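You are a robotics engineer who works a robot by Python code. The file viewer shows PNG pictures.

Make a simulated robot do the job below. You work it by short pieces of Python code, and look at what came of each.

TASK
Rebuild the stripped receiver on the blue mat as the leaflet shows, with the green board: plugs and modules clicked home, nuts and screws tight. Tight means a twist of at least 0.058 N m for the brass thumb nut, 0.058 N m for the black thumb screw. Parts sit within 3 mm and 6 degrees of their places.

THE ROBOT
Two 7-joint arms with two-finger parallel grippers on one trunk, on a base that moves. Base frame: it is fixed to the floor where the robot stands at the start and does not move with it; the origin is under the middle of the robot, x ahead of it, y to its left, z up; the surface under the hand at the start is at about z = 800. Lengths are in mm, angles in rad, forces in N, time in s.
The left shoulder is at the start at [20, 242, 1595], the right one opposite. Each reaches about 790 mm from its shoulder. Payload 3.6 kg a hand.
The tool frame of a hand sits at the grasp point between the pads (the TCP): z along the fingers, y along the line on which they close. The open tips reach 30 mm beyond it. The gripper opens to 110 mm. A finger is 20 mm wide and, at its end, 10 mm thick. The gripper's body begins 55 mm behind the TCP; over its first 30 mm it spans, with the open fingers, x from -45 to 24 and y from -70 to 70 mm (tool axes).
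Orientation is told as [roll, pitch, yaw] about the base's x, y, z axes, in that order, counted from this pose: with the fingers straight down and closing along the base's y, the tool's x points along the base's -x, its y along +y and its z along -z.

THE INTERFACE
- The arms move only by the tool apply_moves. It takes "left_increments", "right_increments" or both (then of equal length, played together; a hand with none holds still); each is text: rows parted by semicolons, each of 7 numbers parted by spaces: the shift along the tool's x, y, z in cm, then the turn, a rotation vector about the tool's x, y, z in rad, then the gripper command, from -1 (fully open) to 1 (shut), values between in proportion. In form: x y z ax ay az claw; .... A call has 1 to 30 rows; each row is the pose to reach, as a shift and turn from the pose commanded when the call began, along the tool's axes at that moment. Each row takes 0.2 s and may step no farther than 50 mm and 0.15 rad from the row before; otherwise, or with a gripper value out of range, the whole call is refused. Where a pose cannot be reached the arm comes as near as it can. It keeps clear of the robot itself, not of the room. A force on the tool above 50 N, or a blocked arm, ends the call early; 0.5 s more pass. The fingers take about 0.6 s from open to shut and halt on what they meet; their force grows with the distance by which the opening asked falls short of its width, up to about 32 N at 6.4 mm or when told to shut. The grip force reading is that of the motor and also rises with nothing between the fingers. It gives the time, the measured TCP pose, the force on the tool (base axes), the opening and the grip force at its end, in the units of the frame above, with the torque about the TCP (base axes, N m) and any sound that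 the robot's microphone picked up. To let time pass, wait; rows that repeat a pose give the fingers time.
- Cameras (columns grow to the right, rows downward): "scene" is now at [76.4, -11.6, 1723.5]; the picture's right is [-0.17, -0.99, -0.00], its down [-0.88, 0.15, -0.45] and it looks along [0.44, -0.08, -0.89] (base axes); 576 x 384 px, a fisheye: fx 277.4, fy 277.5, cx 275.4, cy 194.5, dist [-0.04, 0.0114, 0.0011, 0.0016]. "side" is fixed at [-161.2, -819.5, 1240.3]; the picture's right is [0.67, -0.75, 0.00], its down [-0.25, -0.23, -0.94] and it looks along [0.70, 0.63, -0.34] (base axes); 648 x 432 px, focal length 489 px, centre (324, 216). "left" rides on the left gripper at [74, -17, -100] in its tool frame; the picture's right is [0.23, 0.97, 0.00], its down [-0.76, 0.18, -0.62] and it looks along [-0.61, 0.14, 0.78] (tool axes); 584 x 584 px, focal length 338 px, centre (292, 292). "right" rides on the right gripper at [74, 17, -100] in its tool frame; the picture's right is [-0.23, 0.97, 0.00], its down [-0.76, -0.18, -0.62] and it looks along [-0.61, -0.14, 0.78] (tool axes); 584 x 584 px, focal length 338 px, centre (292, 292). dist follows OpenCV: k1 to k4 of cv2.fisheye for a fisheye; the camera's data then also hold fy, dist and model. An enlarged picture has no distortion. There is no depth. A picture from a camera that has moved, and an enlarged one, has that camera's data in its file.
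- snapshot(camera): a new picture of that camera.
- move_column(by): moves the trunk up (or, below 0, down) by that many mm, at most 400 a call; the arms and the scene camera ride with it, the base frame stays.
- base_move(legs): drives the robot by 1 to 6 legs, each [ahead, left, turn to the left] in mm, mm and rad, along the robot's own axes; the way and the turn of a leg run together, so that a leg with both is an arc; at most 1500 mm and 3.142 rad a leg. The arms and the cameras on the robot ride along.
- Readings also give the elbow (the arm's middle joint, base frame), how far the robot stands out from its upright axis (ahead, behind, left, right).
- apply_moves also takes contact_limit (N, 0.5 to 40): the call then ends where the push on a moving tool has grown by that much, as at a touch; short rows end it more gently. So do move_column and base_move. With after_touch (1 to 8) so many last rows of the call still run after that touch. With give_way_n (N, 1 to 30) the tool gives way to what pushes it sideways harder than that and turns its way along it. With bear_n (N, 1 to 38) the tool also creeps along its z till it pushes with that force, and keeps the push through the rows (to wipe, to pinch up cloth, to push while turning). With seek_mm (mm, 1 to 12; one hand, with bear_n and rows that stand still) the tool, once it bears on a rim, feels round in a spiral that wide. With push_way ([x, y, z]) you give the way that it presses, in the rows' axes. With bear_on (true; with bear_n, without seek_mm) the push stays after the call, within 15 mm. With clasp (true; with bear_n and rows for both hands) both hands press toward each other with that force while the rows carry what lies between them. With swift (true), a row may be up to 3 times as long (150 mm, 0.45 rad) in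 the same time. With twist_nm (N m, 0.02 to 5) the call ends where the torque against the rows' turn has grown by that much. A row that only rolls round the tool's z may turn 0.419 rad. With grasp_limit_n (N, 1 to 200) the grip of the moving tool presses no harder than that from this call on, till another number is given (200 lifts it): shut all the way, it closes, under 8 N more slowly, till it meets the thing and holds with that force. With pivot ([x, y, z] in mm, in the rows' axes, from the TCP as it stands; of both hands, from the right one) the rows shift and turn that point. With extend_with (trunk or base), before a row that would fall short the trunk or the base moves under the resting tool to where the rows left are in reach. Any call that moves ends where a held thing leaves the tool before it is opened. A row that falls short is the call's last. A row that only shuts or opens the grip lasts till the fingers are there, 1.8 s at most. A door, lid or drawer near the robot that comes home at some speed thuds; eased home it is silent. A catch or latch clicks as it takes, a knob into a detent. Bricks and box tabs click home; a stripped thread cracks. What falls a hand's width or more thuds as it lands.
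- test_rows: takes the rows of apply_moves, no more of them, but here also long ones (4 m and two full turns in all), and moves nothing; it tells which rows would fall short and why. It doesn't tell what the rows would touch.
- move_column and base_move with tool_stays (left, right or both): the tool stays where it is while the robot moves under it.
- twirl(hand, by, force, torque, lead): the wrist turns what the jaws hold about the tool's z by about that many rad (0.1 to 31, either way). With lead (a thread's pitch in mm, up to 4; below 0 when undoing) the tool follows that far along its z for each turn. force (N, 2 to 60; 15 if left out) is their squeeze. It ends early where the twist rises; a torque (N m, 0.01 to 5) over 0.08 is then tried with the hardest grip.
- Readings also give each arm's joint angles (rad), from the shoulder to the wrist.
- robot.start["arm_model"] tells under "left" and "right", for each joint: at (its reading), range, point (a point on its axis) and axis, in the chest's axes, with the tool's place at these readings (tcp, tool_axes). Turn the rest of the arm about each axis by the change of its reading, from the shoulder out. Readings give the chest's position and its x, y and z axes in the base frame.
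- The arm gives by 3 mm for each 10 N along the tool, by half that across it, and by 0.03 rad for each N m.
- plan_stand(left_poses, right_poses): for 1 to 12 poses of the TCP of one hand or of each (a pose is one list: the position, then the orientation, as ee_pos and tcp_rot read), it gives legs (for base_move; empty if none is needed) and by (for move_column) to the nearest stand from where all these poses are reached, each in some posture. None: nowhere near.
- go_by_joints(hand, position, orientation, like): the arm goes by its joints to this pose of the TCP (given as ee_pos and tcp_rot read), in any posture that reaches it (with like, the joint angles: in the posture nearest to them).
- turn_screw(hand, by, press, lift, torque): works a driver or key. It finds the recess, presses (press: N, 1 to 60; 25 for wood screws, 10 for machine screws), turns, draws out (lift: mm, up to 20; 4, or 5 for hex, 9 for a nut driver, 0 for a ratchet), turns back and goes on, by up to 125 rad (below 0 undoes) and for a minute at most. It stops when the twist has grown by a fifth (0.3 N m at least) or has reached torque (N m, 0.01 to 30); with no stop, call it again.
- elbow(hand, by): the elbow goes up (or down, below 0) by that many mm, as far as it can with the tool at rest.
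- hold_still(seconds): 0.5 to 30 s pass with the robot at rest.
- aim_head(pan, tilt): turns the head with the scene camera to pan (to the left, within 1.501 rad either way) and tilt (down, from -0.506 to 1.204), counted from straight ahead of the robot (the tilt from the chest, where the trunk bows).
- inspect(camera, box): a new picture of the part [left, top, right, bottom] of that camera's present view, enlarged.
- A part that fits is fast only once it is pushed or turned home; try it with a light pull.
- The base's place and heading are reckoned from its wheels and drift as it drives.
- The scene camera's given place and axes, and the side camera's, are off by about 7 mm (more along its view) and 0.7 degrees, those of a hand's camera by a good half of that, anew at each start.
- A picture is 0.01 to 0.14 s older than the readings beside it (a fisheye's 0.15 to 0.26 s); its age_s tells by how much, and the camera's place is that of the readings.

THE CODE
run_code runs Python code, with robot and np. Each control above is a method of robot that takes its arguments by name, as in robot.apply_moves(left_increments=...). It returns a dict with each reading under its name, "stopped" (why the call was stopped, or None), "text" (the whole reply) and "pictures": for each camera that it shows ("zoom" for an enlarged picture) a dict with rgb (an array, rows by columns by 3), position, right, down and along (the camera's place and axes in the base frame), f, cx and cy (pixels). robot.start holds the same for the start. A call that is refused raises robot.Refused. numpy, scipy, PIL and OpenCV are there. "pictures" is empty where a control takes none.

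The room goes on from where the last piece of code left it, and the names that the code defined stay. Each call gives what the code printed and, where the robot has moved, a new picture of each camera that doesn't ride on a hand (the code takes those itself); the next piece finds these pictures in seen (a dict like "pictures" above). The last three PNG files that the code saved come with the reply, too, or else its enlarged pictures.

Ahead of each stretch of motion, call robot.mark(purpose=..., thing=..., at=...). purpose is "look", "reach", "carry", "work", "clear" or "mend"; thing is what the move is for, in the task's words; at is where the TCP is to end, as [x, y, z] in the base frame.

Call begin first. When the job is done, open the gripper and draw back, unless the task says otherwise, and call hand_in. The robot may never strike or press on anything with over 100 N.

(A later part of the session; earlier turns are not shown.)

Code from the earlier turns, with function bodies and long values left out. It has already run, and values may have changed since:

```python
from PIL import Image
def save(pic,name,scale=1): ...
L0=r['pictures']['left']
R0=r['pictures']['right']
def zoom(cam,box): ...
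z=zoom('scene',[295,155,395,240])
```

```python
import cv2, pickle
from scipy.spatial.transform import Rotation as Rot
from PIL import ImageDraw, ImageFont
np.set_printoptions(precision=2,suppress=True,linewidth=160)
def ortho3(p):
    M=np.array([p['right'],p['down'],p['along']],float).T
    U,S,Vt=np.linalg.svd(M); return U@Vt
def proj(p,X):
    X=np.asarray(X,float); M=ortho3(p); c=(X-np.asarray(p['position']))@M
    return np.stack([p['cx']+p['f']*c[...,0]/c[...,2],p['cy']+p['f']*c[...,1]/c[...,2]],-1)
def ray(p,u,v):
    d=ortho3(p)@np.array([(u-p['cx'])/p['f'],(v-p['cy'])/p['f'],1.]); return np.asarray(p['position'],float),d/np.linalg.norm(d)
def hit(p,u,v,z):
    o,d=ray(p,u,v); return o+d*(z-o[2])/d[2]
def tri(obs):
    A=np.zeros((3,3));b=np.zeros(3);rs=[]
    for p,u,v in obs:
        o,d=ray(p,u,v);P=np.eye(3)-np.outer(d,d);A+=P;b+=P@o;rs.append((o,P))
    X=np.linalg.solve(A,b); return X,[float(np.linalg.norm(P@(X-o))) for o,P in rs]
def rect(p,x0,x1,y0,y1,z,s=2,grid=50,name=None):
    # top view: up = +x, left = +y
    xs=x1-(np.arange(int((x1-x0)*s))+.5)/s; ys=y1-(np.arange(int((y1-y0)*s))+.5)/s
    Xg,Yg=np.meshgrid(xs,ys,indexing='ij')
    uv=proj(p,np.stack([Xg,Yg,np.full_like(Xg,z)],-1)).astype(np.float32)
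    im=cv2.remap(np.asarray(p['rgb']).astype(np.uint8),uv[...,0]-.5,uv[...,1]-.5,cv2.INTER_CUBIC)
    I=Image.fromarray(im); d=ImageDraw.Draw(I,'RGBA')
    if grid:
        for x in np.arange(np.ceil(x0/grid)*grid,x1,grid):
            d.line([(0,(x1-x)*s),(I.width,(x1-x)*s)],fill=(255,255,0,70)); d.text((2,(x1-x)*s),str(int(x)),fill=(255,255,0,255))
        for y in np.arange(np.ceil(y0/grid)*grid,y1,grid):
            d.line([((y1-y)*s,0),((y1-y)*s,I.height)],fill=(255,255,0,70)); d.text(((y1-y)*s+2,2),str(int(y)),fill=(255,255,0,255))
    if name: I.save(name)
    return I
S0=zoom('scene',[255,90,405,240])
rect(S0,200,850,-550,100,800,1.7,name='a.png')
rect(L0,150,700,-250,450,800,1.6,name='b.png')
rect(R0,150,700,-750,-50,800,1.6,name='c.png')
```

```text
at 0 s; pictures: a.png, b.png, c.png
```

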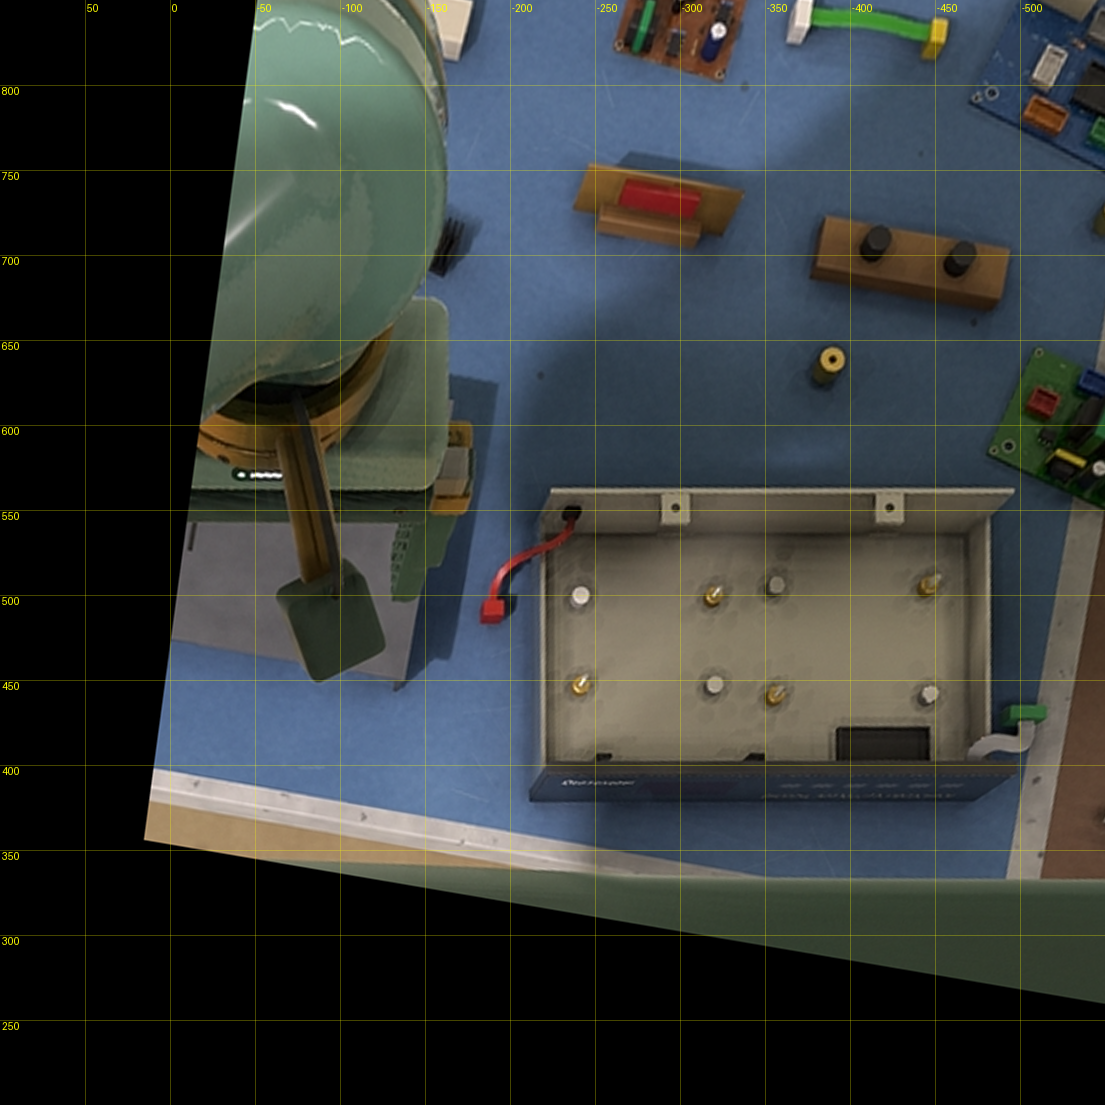

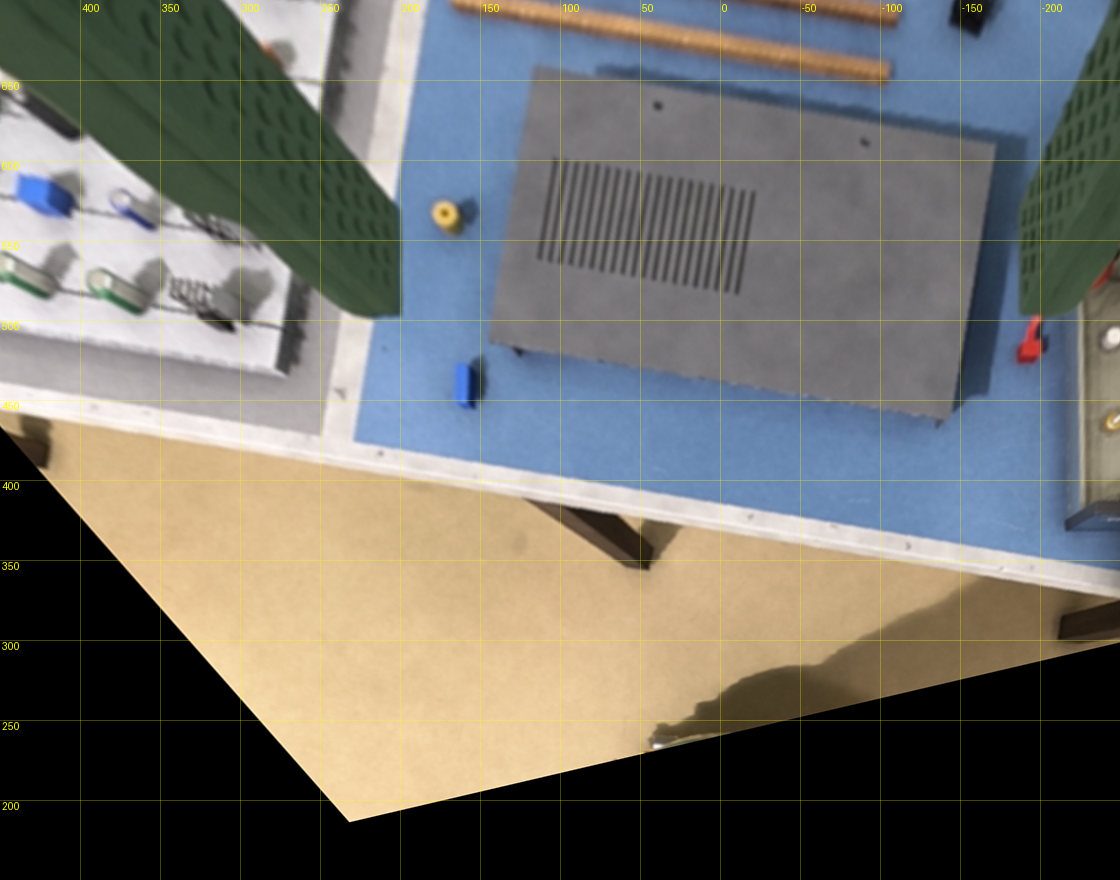

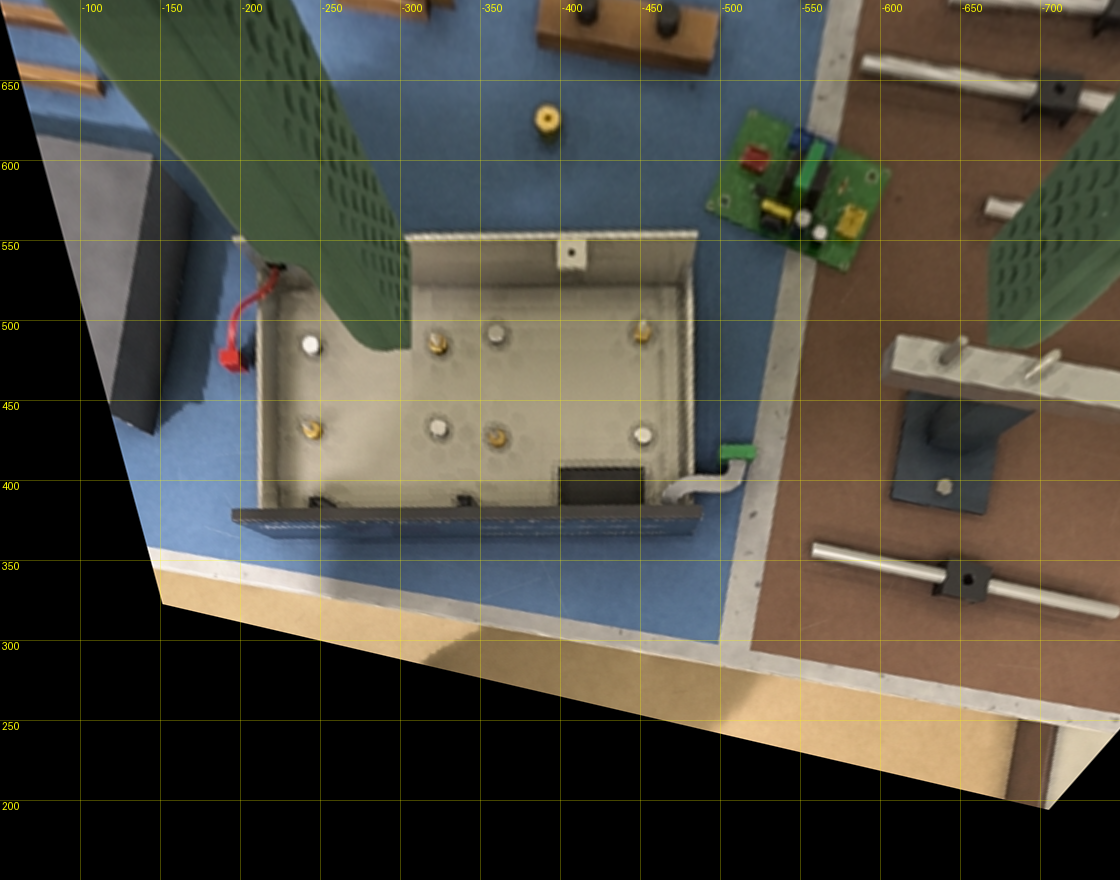

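```python
SD=robot.start['pictures']['side']
zz=zoom('side',[320,165,410,225])
for n,(u,v) in dict(tun_bot_fr=(593,318),tun_bot_br=(626,305),base_r=(820,475),base_f=(178,660),strut=(537,385),beige_fr=(795,675),beige_fl=(640,610),beige_br=(887,652),wall=(660,285),wall2=(1100,432)).items():
    print(n,hit(zz,u/1.7,v/1.7,800))
for p in [[790,-530,835,0,0,-0.3],[580,-550,835,0,0,0],[945,-190,835,0,0,0],[960,20,835,0,0,0],[890,-440,835,0,0,0],[430,-350,845,0,0,0]]:
    for h in ['left','right']:
        try:
            r=robot.plan_stand(**{h+'_poses':[p]}); print(p,h,r['text'])
        except Exception as e: print(p,h,e)
```

```text
tun_bot_fr [1003.33   35.14  800.  ]
tun_bot_br [1017.89   35.65  800.  ]
base_r [938.65 -78.7  800.  ]
base_f [745.87 -47.98 800.  ]
strut [949.8   11.96 800.  ]
beige_fr [ 825.44 -150.99  800.  ]
beige_fl [ 836.38 -102.53  800.  ]
beige_br [ 850.04 -157.52  800.  ]
wall [1037.84   39.66  800.  ]
wall2 [1009.2  -109.77  800.  ]
[790, -530, 835, 0, 0, -0.3] left legs: [[150.0, -300.0, 0.0], [0.0, 0.0, -1.047]]
by: -500.0
[790, -530, 835, 0, 0, -0.3] right legs: [[225.0, -225.0, 0.0], [0.0, 0.0, 0.262]]
by: -400.0
[580, -550, 835, 0, 0, 0] left legs: [[150.0, -300.0, 0.0], [0.0, 0.0, -0.524]]
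by: -500.0
[580, -550, 835, 0, 0, 0] right legs: [[75.0, -75.0, 0.0]]
by: -500.0
[945, -190, 835, 0, 0, 0] left legs: [[225.0, -75.0, 0.0], [0.0, 0.0, -1.571]]
by: -500.0
[945, -190, 835, 0, 0, 0] right legs: [[225.0, 0.0, 0.0], [0.0, 0.0, 1.047]]
by: -500.0
[960, 20, 835, 0, 0, 0] left legs: [[225.0, 75.0, 0.0], [0.0, 0.0, -1.047]]
by: -500.0
[960, 20, 835, 0, 0, 0] right legs: [[225.0, 0.0, 0.0], [0.0, 0.0, 1.047]]
by: -500.0
[890, -440, 835, 0, 0, 0] left legs: [[225.0, -225.0, 0.0], [0.0, 0.0, -1.571]]
by: -400.0
[890, -440, 835, 0, 0, 0] right legs: [[225.0, -225.0, 0.0], [0.0, 0.0, 1.047]]
by: -400.0
[430, -350, 845, 0, 0, 0] left legs: [[150.0, -225.0, 0.0]]
by: -400.0
[430, -350, 845, 0, 0, 0] right legs: []
by: -300.0
at 0 s; pictures: scene, side, 023_zoom.png
```

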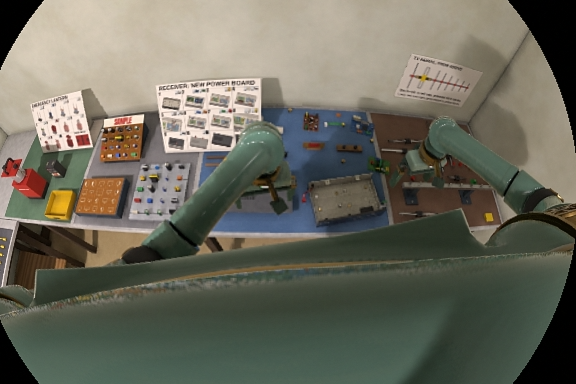

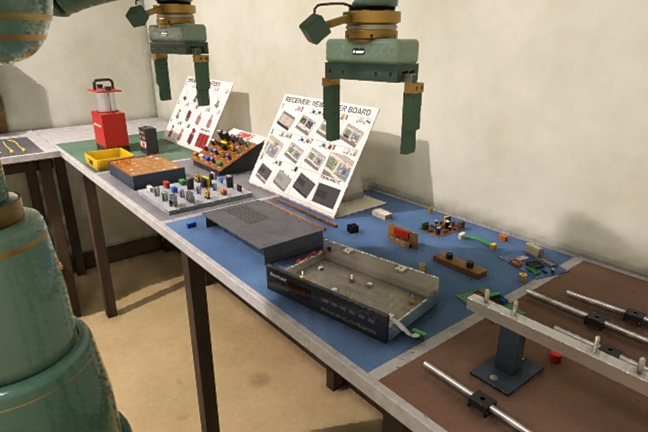

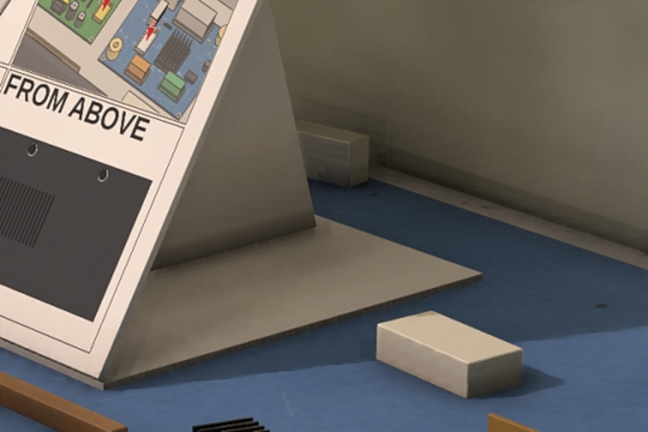

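```python
z=zoom('side',[0,100,400,432]); save(z,'a.png',1.7)
zs=zoom('scene',[150,70,270,160])
z2=zoom('side',[245,88,385,218])
# leaflet corners
print('top right',tri([(zs,537,154),(z2,541,67)]))
print('top left',tri([(zs,45,150),(z2,225,19)]))
print('bot left',tri([(zs,122,475),(z2,105,312)]))
print(hit(z2,390,430,800))
z=zoom('left',[200,0,584,260]); save(z,'b.png',1.7)
for y in [-400,-300,-200,-140,-50,50]:
    r=robot.plan_stand(right_poses=[[900,y-240,835,0,0,0]],left_poses=[[900,y+240,835,0,0,0]]); print(y,r['text'])
```

```text
top right (array([ 866.71,  -94.24, 1075.95]), [0.6399393167007659, 0.6399393167008203])
top left (array([ 929.35,  309.88, 1080.84]), [4.187373578486035, 4.187373578486153])
bot left (array([794.52, 343.18, 817.33]), [4.569210068618987, 4.569210068618941])
[755.26 -41.07 800.  ]
-400 legs: None
by: None
-300 legs: None
by: None
-200 legs: None
by: None
-140 legs: None
by: None
-50 legs: None
by: None
50 legs: None
by: None
at 0 s; pictures: scene, side, a.png, b.png
```

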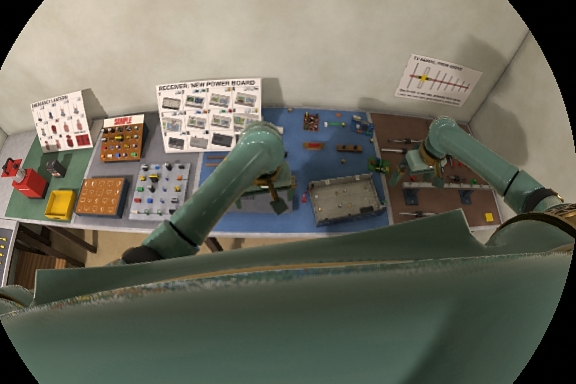

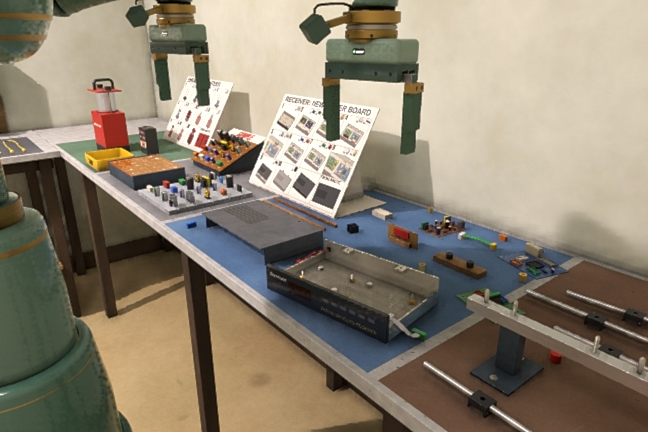

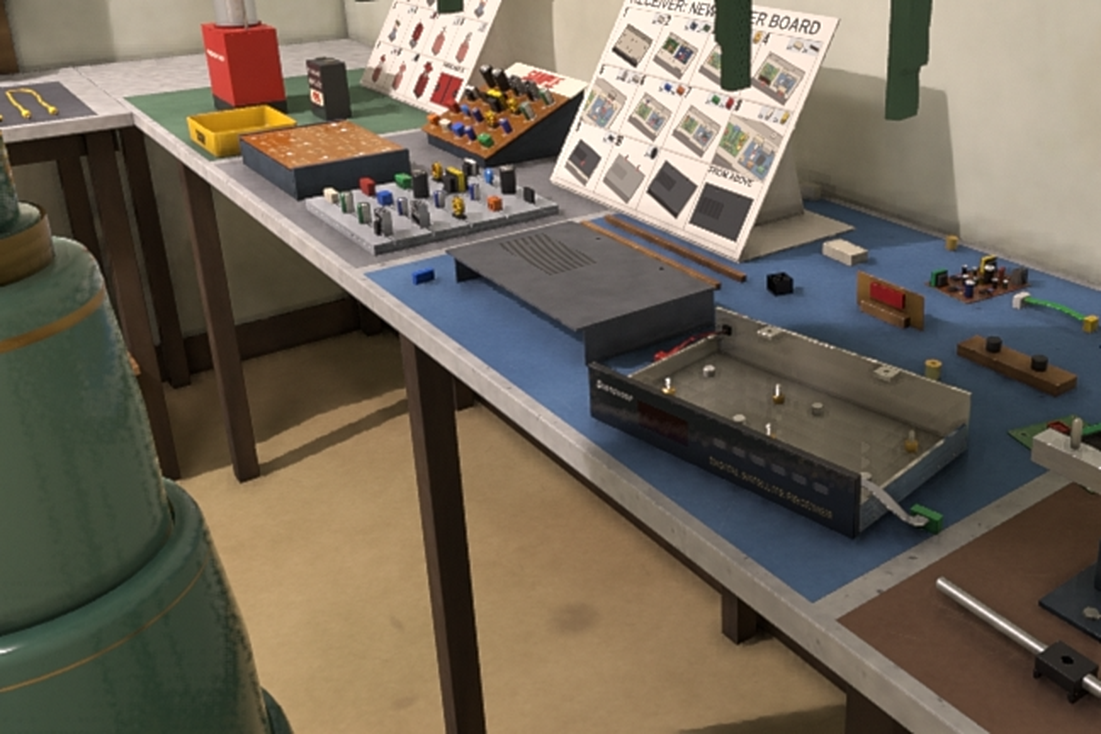

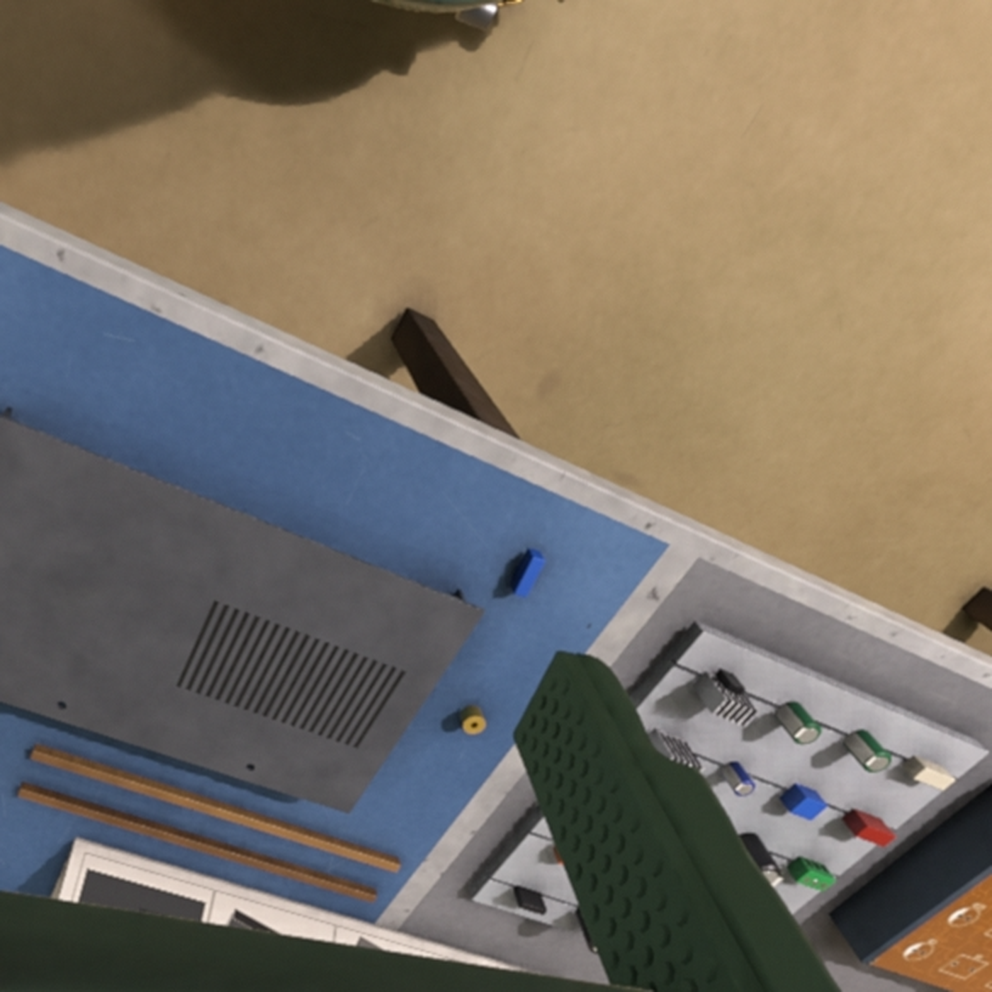

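```python
for (u,v) in [(25,210),(45,240),(62,290),(75,318),(95,335),(110,380),(120,415),(130,428)]:
    o,d=ray(SD,u,v); c=np.array([2.9,2.9]); t=((c-o[:2])@d[:2])/(d[:2]@d[:2]); P=o+t*d; print((u,v),P,np.linalg.norm(P[:2]-c))
print('leg',hit(z,410/1.7,312/1.7,0))
print('leg2',hit(L0,130/1.6*1.7,30/1.6,0),hit(L0,220/1.6,12/1.6,0),hit(L0,220/1.6,48/1.6,0))
def ps(l=None,r=None):
    kw={}
    if l: kw['left_poses']=l
    if r: kw['right_poses']=r
    return robot.plan_stand(**kw)['text'].replace('\n',' ')
ch=[[460,-400,850,0,0,0],[460,-280,850,0,0,0]]
print(ps(r=ch+[[790,-530,835,0,0,-0.3],[580,-550,835,0,0,-0.3]]))
print(ps(r=ch+[[790,-530,835,0,0,-0.3],[580,-550,835,0,0,-0.3]],l=[[830,-130,835,0,0,0],[555,165,835,0,0,0]]))
print(ps(r=ch+[[890,-440,835,0,-0.4,-0.3]],l=[[945,-190,835,0,-0.4,-0.2],[555,165,835,0,0,0]]))
print(ps(r=ch+[[890,-440,835,0,-0.4,-0.3]],l=[[945,-190,835,0,-0.4,-0.2],[555,165,835,0,0,0]]+ch))
print(ps(r=ch+[[890,-440,835,0,0,-0.3]]))
print(ps(l=ch+[[945,-190,835,0,0,-0.3]]))
print(ps(r=ch+[[945,-190,835,0,0,-0.3]]))
```

```text
(25, 210) [ 60.31 -12.87 995.15] 59.53828584302246
(45, 240) [ 76.91 -19.12 942.25] 77.21175423735805
(62, 290) [ 85.29 -22.58 851.49] 86.23843317148153
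(75, 318) [ 94.94 -26.84 795.76] 96.72625956567688
(95, 335) [117.5  -37.97 755.9 ] 121.6699918269264
(110, 380) [126.83 -43.07 658.29] 132.1840224920336
(120, 415) [132.16 -46.13 577.28] 138.25128522182453
(130, 428) [143.46 -52.97 542.84] 151.25989571056257
leg [471.92 224.11   0.  ]
leg2 [ 362.84 -489.07    0.  ] [ 337.42 -489.59    0.  ] [ 389.92 -492.11    0.  ]
legs: [[225.0, -75.0, 0.0], [0.0, 0.0, 0.524]] by: -300.0
legs: None by: None
legs: None by: None
legs: None by: None
legs: None by: None
legs: [[225.0, -150.0, 0.0], [0.0, 0.0, -1.047]] by: -400.0
legs: [[225.0, 0.0, 0.0], [0.0, 0.0, 1.047]] by: -500.0
at 0 s; pictures: scene, side
```

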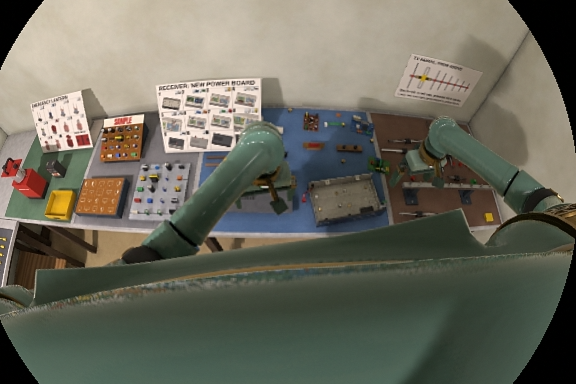

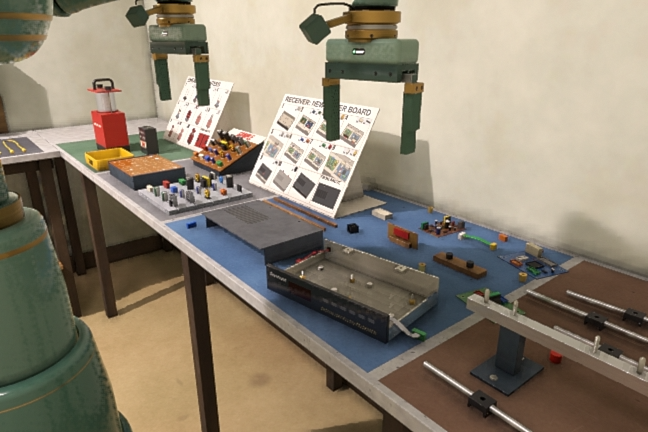

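```python
SC=robot.start['pictures']['scene']
def fproj(p,X):
    c=(np.asarray(X,float)-np.asarray(p['position']))@ortho3(p)
    r=np.hypot(c[0],c[1]); th=np.arctan2(r,c[2]); k=[-0.04, 0.0114, 0.0011, 0.0016]
    td=th*(1+k[0]*th**2+k[1]*th**4+k[2]*th**6+k[3]*th**8)
    return np.array([p['cx']+p['f']*td*c[0]/r,p['cy']+p['f']*td*c[1]/r])
SIZE=dict(scene=(576,384),side=(648,432),left=(584,584),right=(584,584))
def zat(cam,X,half=None,base=None):
    if base is None: base=robot.snapshot(camera=cam)['pictures'][cam]
    uv=fproj(base,X) if cam=='scene' else proj(base,X)
    W,H=SIZE[cam]
    hx=half or dict(scene=36,side=54,left=49,right=49)[cam]; hy=hx*(2/3 if cam=='side' else 1)
    u=np.clip(uv[0],hx,W-hx); v=np.clip(uv[1],hy,H-hy)
    return zoom(cam,[round(u-hx),round(v-hy),round(u+hx),round(v+hy)])
zb=zat('scene',[805,-545,800]); zg=zat('scene',[590,-545,800]); zgr=zat('right',[578,-548,800],half=60)
rect(zb,730,890,-630,-460,802,6,grid=10,name='a.png')
rect(zg,520,670,-630,-460,802,6,grid=10,name='b.png')
rect(zgr,505,655,-630,-460,802,6,grid=10,name='c.png')
```

```text
at 0 s; pictures: a.png, b.png, c.png
```

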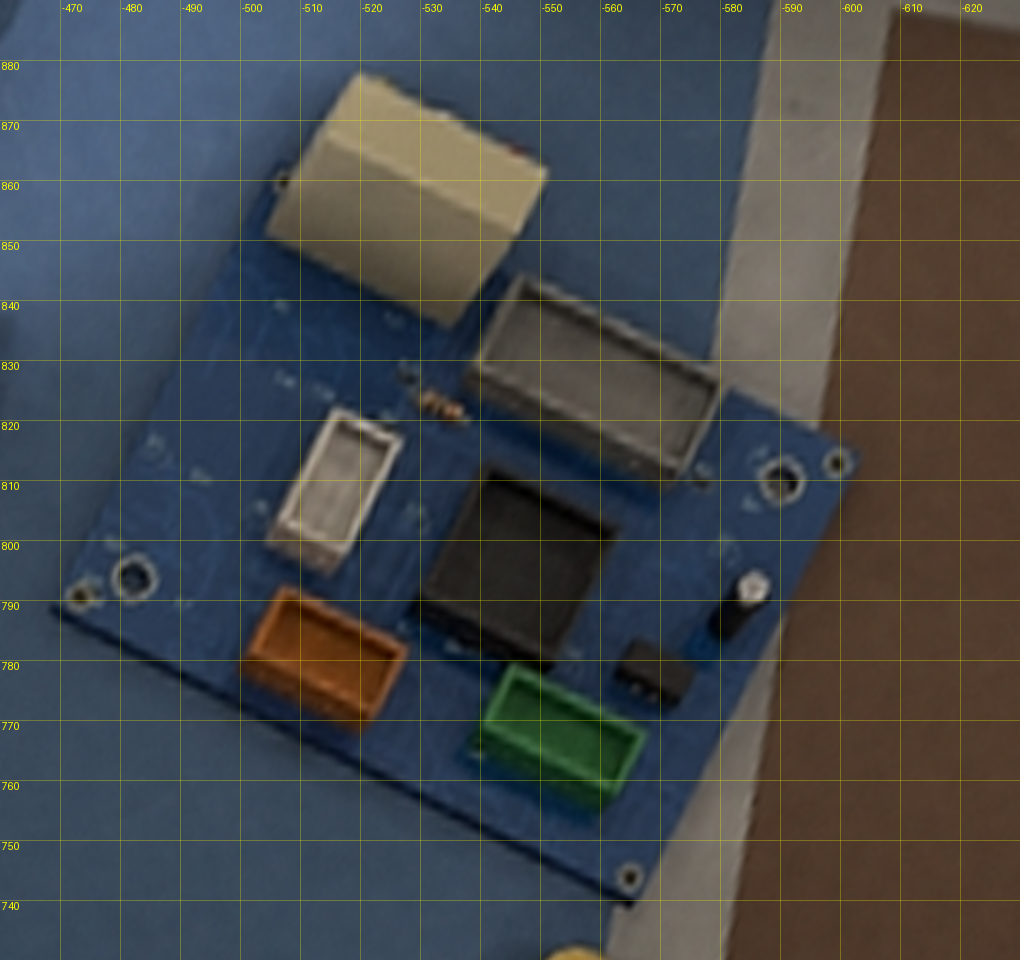

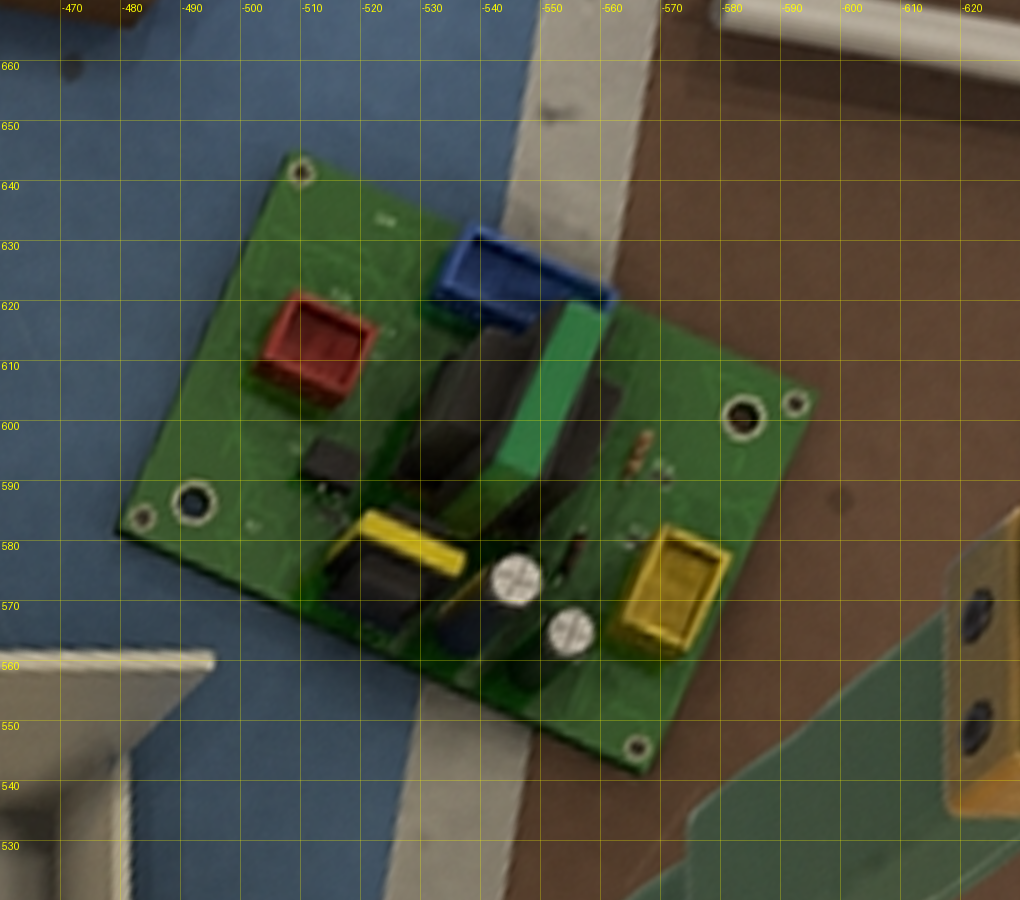

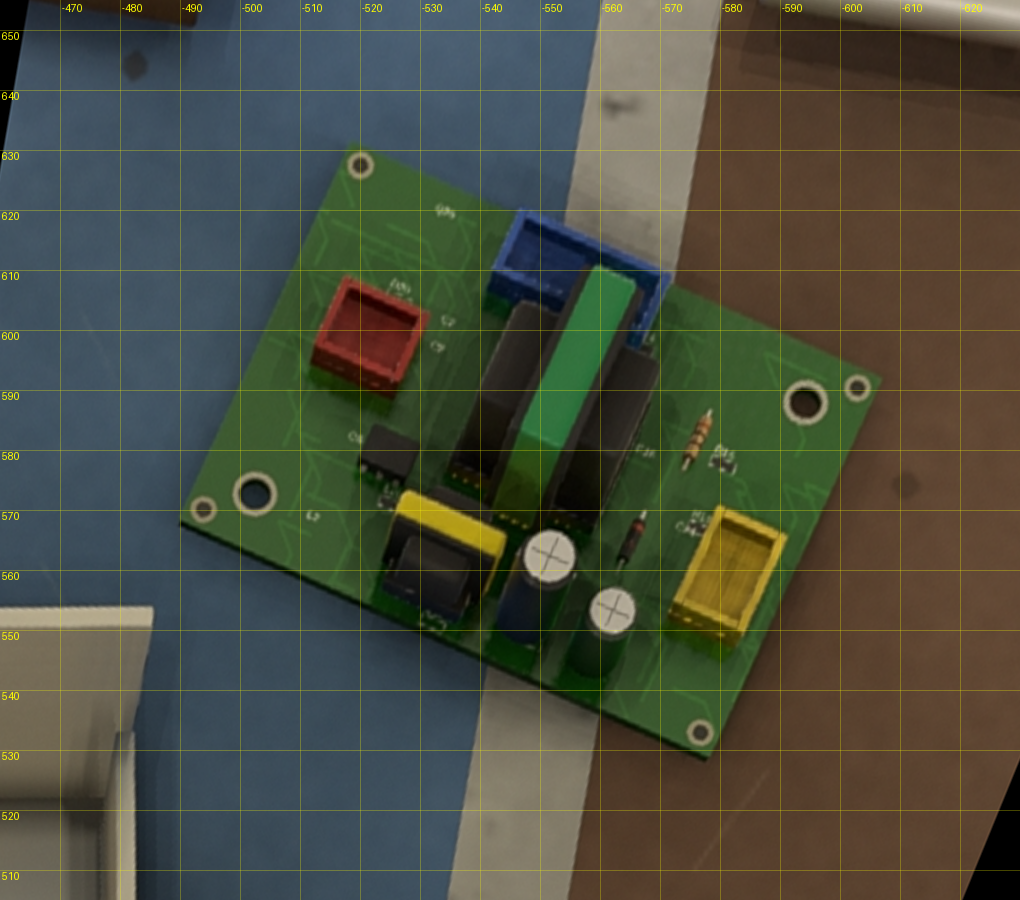

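```python
from scipy.optimize import least_squares
AM=robot.start['arm_model']
Rz0=np.diag([-1.,1.,-1.])
def RPY(r,p,y): return Rot.from_euler('xyz',[r,p,y]).as_matrix()@Rz0
def toRPY(R): return Rot.from_matrix(R@Rz0.T).as_euler('xyz')
def rod(a,t):
    K=np.array([[0,-a[2],a[1]],[a[2],0,-a[0]],[-a[1],a[0],0]]); return np.eye(3)+np.sin(t)*K+(1-np.cos(t))*K@K
_A={h:(np.array(AM[h]['at']),np.array(AM[h]['point']),np.array([np.array(a)/np.linalg.norm(a) for a in AM[h]['axis']]),np.array(AM[h]['tcp']),np.array(AM[h]['tool_axes']).T,np.array(AM[h]['range'])) for h in AM}
def fk(h,q,full=False):
    at,P,A,tcp,TA,rg=_A[h]; R=np.eye(3);t=np.zeros(3);pts=[];axs=[]
    for i in range(7):
        pts.append(R@P[i]+t); axs.append(R@A[i])
        Ri=rod(A[i],q[i]-at[i]); t=t+R@(P[i]-Ri@P[i]); R=R@Ri
    if full: return R@tcp+t,R@TA,np.array(pts),np.array(axs)
    return R@tcp+t,R@TA
def ik(h,p,R,q0,iters=60,qref=None):
    rg=_A[h][5]; q=np.array(q0,float); mid=rg.mean(1) if qref is None else np.array(qref)
    for it in range(iters):
        pp,RR,pts,axs=fk(h,q,True)
        e=np.r_[(p-pp)/300,Rot.from_matrix(R@RR.T).as_rotvec()]
        J=np.vstack([np.cross(axs,pp-pts).T/300,axs.T])
        Ji=J.T@np.linalg.inv(J@J.T+1e-3*np.eye(6))
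        dq=Ji@e+(np.eye(7)-Ji@J)@(mid-q)*(0.1 if it<iters-15 else 0)
        dq*=min(1,0.3/np.abs(dq).max()); q=np.clip(q+dq,rg[:,0]+.02,rg[:,1]-.02)
    pp,RR,pts,axs=fk(h,q,True)
    return q,np.linalg.norm(p-pp)+300*np.linalg.norm(Rot.from_matrix(R@RR.T).as_rotvec()),pts
def evalstand(bx,by,hd,dz,poses):
    Rc=rod([0,0,1],hd); c=np.array([bx,by,1595+dz])
    for n,h,p in poses:
        q,e,pts=ik(h,Rc.T@(np.array(p[:3])-c),Rc.T@RPY(*p[3:]),_A[h][0],qref=_A[h][0])
        rg=_A[h][5]; print(f'{n:8s}{h[0]} err {e:5.1f} q',q,'marg %.2f'%np.minimum(q-rg[:,0],rg[:,1]-q).min(),'elb',(Rc@pts[3]+c).round())
poses=[('blue','right',[840,-530,838,0,0,-.476]),('green','right',[575,-550,840,0,0,-.43]),('chR','right',[480,-440,845,0,0,0]),('chFR','right',[385,-420,840,0,0,0]),('chL','right',[420,-245,845,0,0,0]),('chLhi','right',[420,-245,930,0,0,0]),('chR90','right',[470,-400,845,0,0,1.57]),('chR-90','right',[470,-400,845,0,0,-1.57]),('nutC','right',[935,-190,835,0,0,0]),('orange','right',[880,-440,835,0,0,-.3]),('nutD','left',[555,165,835,0,0,0]),('LchL','left',[430,-245,845,0,0,0]),('LchR','left',[480,-300,845,0,0,0])]
for st in [(210,-100,.5,-330),(200,-150,.35,-380),(190,-200,.2,-380)]:
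    print(st); evalstand(*st,poses)
```

```text
(210, -100, 0.5, -330)
blue    r err   0.0 q [ 0.64  0.98 -0.56  0.49  1.62 -1.48  0.73] marg 0.46 elb [ 579. -458. 1130.]
green   r err   0.0 q [ 0.1   1.79 -1.38  1.83  1.57 -0.34  1.15] marg 0.69 elb [ 493. -574. 1307.]
chR     r err   0.0 q [ 0.16  1.74 -1.5   2.29  0.59 -0.68  1.91] marg 0.22 elb [ 491. -577. 1290.]
chFR    r err   0.0 q [-0.26  1.61 -1.4   2.42  0.14 -0.95  2.41] marg 0.09 elb [ 493. -577. 1248.]
chL     r err   0.0 q [-0.39  0.89 -0.69  2.49  0.94 -1.92  2.16] marg 0.03 elb [ 401. -533. 1061.]
chLhi   r err 186.9 q [-0.08  1.14 -0.89  2.49  1.27 -2.11  2.57] marg 0.02 elb [ 480. -539. 1113.]
chR90   r err   0.0 q [-0.11  1.66 -1.21  2.37  0.61 -0.87  0.47] marg 0.14 elb [ 502. -572. 1265.]
chR-90  r err 166.9 q [ 0.53  1.66 -1.81  2.37  0.66 -0.89  2.98] marg 0.02 elb [ 488. -580. 1261.]
nutC    r err  67.4 q [ 1.04  0.4  -0.67  0.35  1.17 -1.54  0.77] marg 0.32 elb [ 626. -267. 1137.]
orange  r err   1.8 q [ 0.94  0.74 -0.68  0.19  1.47 -1.43  0.55] marg 0.16 elb [ 621. -374. 1141.]
nutD    l err   0.0 q [ 0.57  0.09 -0.77  1.34  1.17 -2.11  0.95] marg 0.49 elb [ 270.  217. 1013.]
LchL    l err 137.4 q [ 0.29 -0.38 -1.45  1.18  0.98 -2.15  1.75] marg 0.02 elb [252.  36. 999.]
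LchR    l err 343.5 q [ 0.41 -0.38 -1.48  0.88  1.02 -2.01  1.69] marg 0.02 elb [ 278.   50. 1010.]
(200, -150, 0.35, -380)
blue    r err   0.0 q [ 0.92  0.79 -0.67  0.56  1.51 -1.68  0.95] marg 0.53 elb [ 560. -497. 1092.]
green   r err   0.0 q [ 0.2   1.74 -1.04  1.99  1.58 -0.87  1.41] marg 0.53 elb [ 416. -660. 1246.]
chR     r err   0.0 q [ 0.1   1.65 -1.02  2.43  1.14 -1.13  1.72] marg 0.08 elb [ 423. -659. 1216.]
chFR    r err 105.8 q [-0.1   1.6  -1.15  2.49  0.71 -1.26  2.1 ] marg 0.02 elb [ 418. -660. 1196.]
chL     r err   0.0 q [ 0.29  0.77 -1.13  2.49  1.43 -2.29  2.55] marg 0.03 elb [ 446. -529.  987.]
chLhi   r err 111.5 q [ 0.92  0.84 -1.47  2.49  1.81 -2.21  2.9 ] marg 0.02 elb [ 548. -507. 1078.]
chR90   r err   0.0 q [ 0.05  1.49 -0.91  2.49  1.17 -1.38  0.3 ] marg 0.03 elb [ 426. -653. 1168.]
chR-90  r err 123.5 q [-0.44  1.41 -0.38  2.49  1.21 -1.47  2.98] marg 0.02 elb [ 405. -658. 1149.]
nutC    r err 111.2 q [ 1.13  0.22 -0.73  0.46  1.15 -1.65  0.93] marg 0.43 elb [ 589. -319. 1102.]
orange  r err  17.7 q [ 1.07  0.55 -0.6   0.35  1.28 -1.65  0.81] marg 0.32 elb [ 589. -423. 1104.]
nutD    l err   0.0 q [ 0.53  0.29 -0.57  1.56  1.41 -2.37  1.11] marg 0.49 elb [276. 213. 966.]
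LchL    l err  30.7 q [ 0.21 -0.38 -1.17  1.51  1.1  -2.6   1.93] marg 0.02 elb [248. -25. 944.]
LchR    l err 155.8 q [ 0.61 -0.38 -1.37  1.13  1.27 -2.19  1.9 ] marg 0.02 elb [338.   6. 989.]
(190, -200, 0.2, -380)
blue    r err  27.8 q [ 1.09  0.46 -0.62  0.38  1.24 -1.67  0.95] marg 0.35 elb [ 542. -501. 1103.]
green   r err   0.0 q [ 0.25  1.33 -0.71  1.95  1.6  -1.49  1.62] marg 0.57 elb [ 360. -716. 1130.]
chR     r err   0.0 q [ 0.21  1.18 -0.81  2.35  1.43 -1.76  1.76] marg 0.17 elb [ 360. -699. 1085.]
chFR    r err  53.3 q [-0.07  1.15 -0.83  2.49  1.18 -1.85  1.99] marg 0.02 elb [ 321. -701. 1066.]
chL     r err   0.0 q [ 0.62  0.53 -1.36  2.27  1.56 -2.27  2.57] marg 0.24 elb [ 450. -529.  988.]
chLhi   r err   0.0 q [ 1.15  0.52 -1.6   2.42  1.86 -2.08  2.79] marg 0.09 elb [ 538. -509. 1099.]
chR90   r err   0.0 q [ 0.33  1.06 -0.96  2.37  1.45 -1.9   0.37] marg 0.14 elb [ 380. -674. 1057.]
chR-90  r err 145.9 q [ 0.01  0.87 -0.56  2.37  1.5  -2.19  2.98] marg 0.02 elb [ 330. -652. 1003.]
nutC    r err 205.3 q [ 1.31 -0.11 -0.89  0.05  1.03 -1.41  0.81] marg 0.02 elb [ 542. -318. 1152.]
orange  r err  71.4 q [ 1.11  0.34 -0.66  0.43  1.17 -1.67  0.94] marg 0.39 elb [ 548. -461. 1103.]
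nutD    l err   0.0 q [ 0.43  0.49 -0.4   1.63  1.48 -2.33  1.05] marg 0.54 elb [273. 204. 972.]
LchL    l err   0.2 q [ 0.   -0.38 -0.87  1.74  0.91 -2.73  1.76] marg 0.02 elb [208. -89. 934.]
LchR    l err  15.4 q [ 0.4  -0.38 -1.04  1.38  1.13 -2.47  1.9 ] marg 0.02 elb [310. -71. 963.]
at 0 s; pictures: none, as the robot has not moved
```

```python
ST=dict(robot.start)
def pose(h): return np.array(ST[h+'_ee_pos'],float),RPY(*ST[h+'_tcp_rot'])
def row(p0,R0,p,R,g):
    return ' '.join('%.4f'%v for v in np.r_[R0.T@(np.array(p)-p0)/10,Rot.from_matrix(R0.T@R).as_rotvec(),g])
p0,R0_=pose('right')
for x in [560,600,640,680,720,780]:
    r=robot.test_rows(right_increments=row(p0,R0_,[x,-260,835],RPY(0,0,0),-1)); print(x,r['text'])
for x in [560,600,640,680,720,780,820,860]:
    print(x,ps(r=[[x,-260,835,0,0,0]]))
```

```text
560 right hand would fall short: row 1 (row 1: the arm is stretched; short by 222.0 mm and 0.0 rad; the last pose is in reach with the trunk moved by -350.0 mm; with extend_with the robot looks for a place from which the rows are in reach)
600 right hand would fall short: row 1 (row 1: the arm is stretched; short by 250.0 mm and 0.0 rad; the last pose is in reach with the trunk moved by -400.0 mm; with extend_with the robot looks for a place from which the rows are in reach)
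640 right hand would fall short: row 1 (row 1: the arm is stretched; short by 279.0 mm and 0.0 rad; the last pose is in reach with the trunk moved by -500.0 mm; with extend_with the robot looks for a place from which the rows are in reach)
680 right hand would fall short: row 1 (row 1: the arm is stretched; short by 309.0 mm and 0.0 rad; the last pose is in reach with the trunk moved by -550.0 mm; with extend_with the robot looks for a place from which the rows are in reach)
720 right hand would fall short: row 1 (row 1: the arm is stretched; short by 341.0 mm and 0.0 rad; the last pose is in reach with the trunk moved by -650.0 mm; with extend_with the robot looks for a place from which the rows are in reach)
780 right hand would fall short: row 1 (row 1: the arm is stretched; short by 389.0 mm and 0.0 rad; the last pose is in reach with the trunk moved by -700.0 mm; with extend_with the robot looks for a place from which the rows are in reach)
560 legs: [] by: -500.0
600 legs: [] by: -600.0
640 legs: [[75.0, 0.0, 0.0]] by: -500.0
680 legs: [[75.0, 0.0, 0.0]] by: -600.0
720 legs: [[150.0, 0.0, 0.0]] by: -500.0
780 legs: [[225.0, 75.0, 0.0]] by: -500.0
820 legs: [[225.0, 75.0, 0.0], [0.0, 0.0, 0.262]] by: -500.0
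860 legs: [[225.0, -75.0, 0.0], [0.0, 0.0, 0.524]] by: -400.0
at 0 s; pictures: scene, side
```

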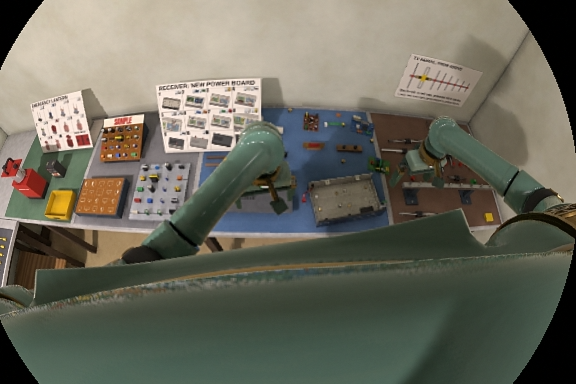

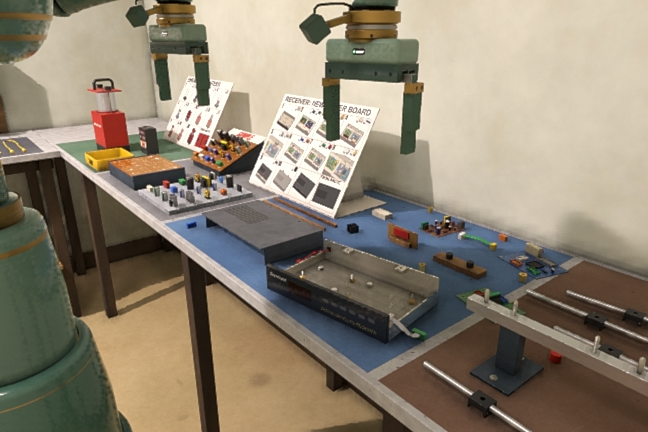

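```python
pR,RR=pose('right')
def T2W(X,h='right'):
    p,R=pose(h); return np.asarray(X,float)@R.T+p
def overlay(pic,polys,name,scale=1.7,col=(255,0,0)):
    I=Image.fromarray(np.asarray(pic['rgb']).astype(np.uint8)); I=I.resize((int(I.width*scale),int(I.height*scale)),Image.LANCZOS)
    d=ImageDraw.Draw(I)
    for P in polys:
        uv=proj(pic,np.array(P,float).reshape(-1,3))*scale
        if len(uv)==1:
            u,v=uv[0]; d.line([(u-8,v),(u-2,v)],fill=col);d.line([(u+2,v),(u+8,v)],fill=col);d.line([(u,v-8),(u,v-2)],fill=col);d.line([(u,v+2),(u,v+8)],fill=col)
        else: d.line([tuple(x) for x in uv],fill=col)
    if name: I.save(name)
    return I
def padpoly(y): return [[10,y,-30],[10,y,30],[-10,y,30],[-10,y,-30]]
zf1=zoom('right',[90,230,230,370]); zf2=zoom('right',[395,170,535,310])
overlay(zf1,[T2W(padpoly(-55))],'a.png'); overlay(zf2,[T2W(padpoly(55))],'b.png')
print(RR.T@(R0['position']-pR), RR.T@ortho3(R0))
```

```text
[  73.94   18.52 -101.41] [[-0.23 -0.76 -0.6 ]
 [ 0.97 -0.18 -0.14]
 [-0.   -0.62  0.78]]
at 0 s; pictures: a.png, b.png
```

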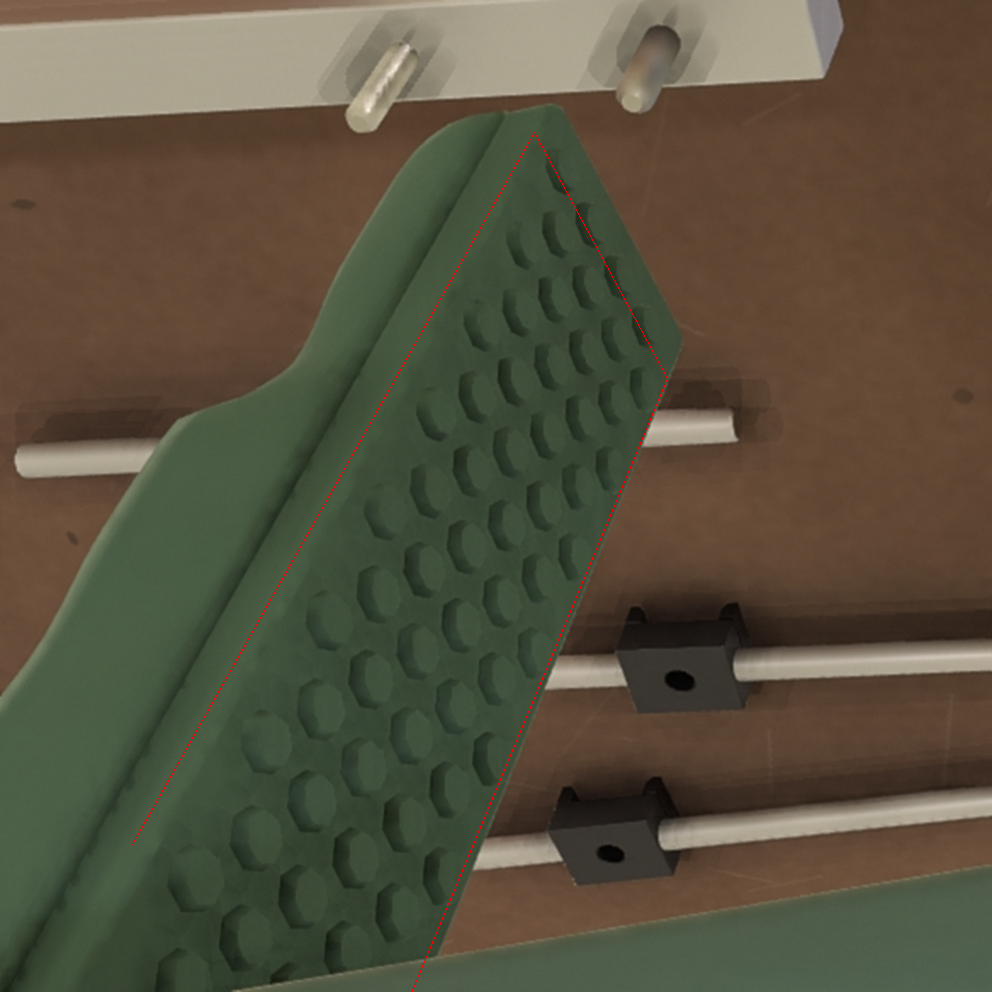

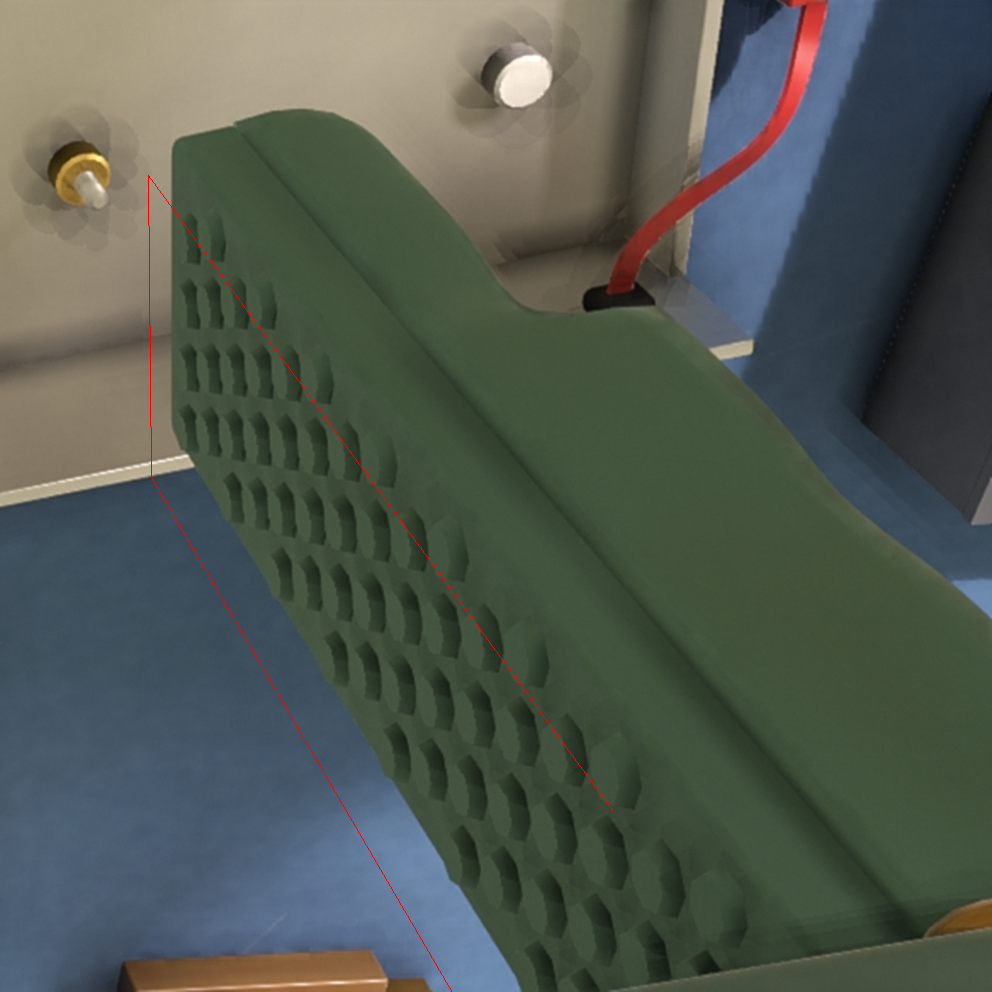

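```python
MOUNT={}
for h,pic in (('left',L0),('right',R0)):
    p,R=pose(h)
    s=-1 if h=='left' else 1
    MOUNT[h]=(np.array([74.,17*s,-100.]),R.T@ortho3(pic))
    print(h,np.round(MOUNT[h][1],4))
zz=zoom('side',[440,260,648,400]); save(zz,'a.png',1.7)
zr=zoom('right',[60,120,330,390]); save(zr,'b.png',1.7)
```

```text
left [[ 0.23 -0.76 -0.61]
 [ 0.97  0.18  0.14]
 [-0.   -0.62  0.78]]
right [[-0.23 -0.76 -0.6 ]
 [ 0.97 -0.18 -0.14]
 [-0.   -0.62  0.78]]
at 0 s; pictures: a.png, b.png
```

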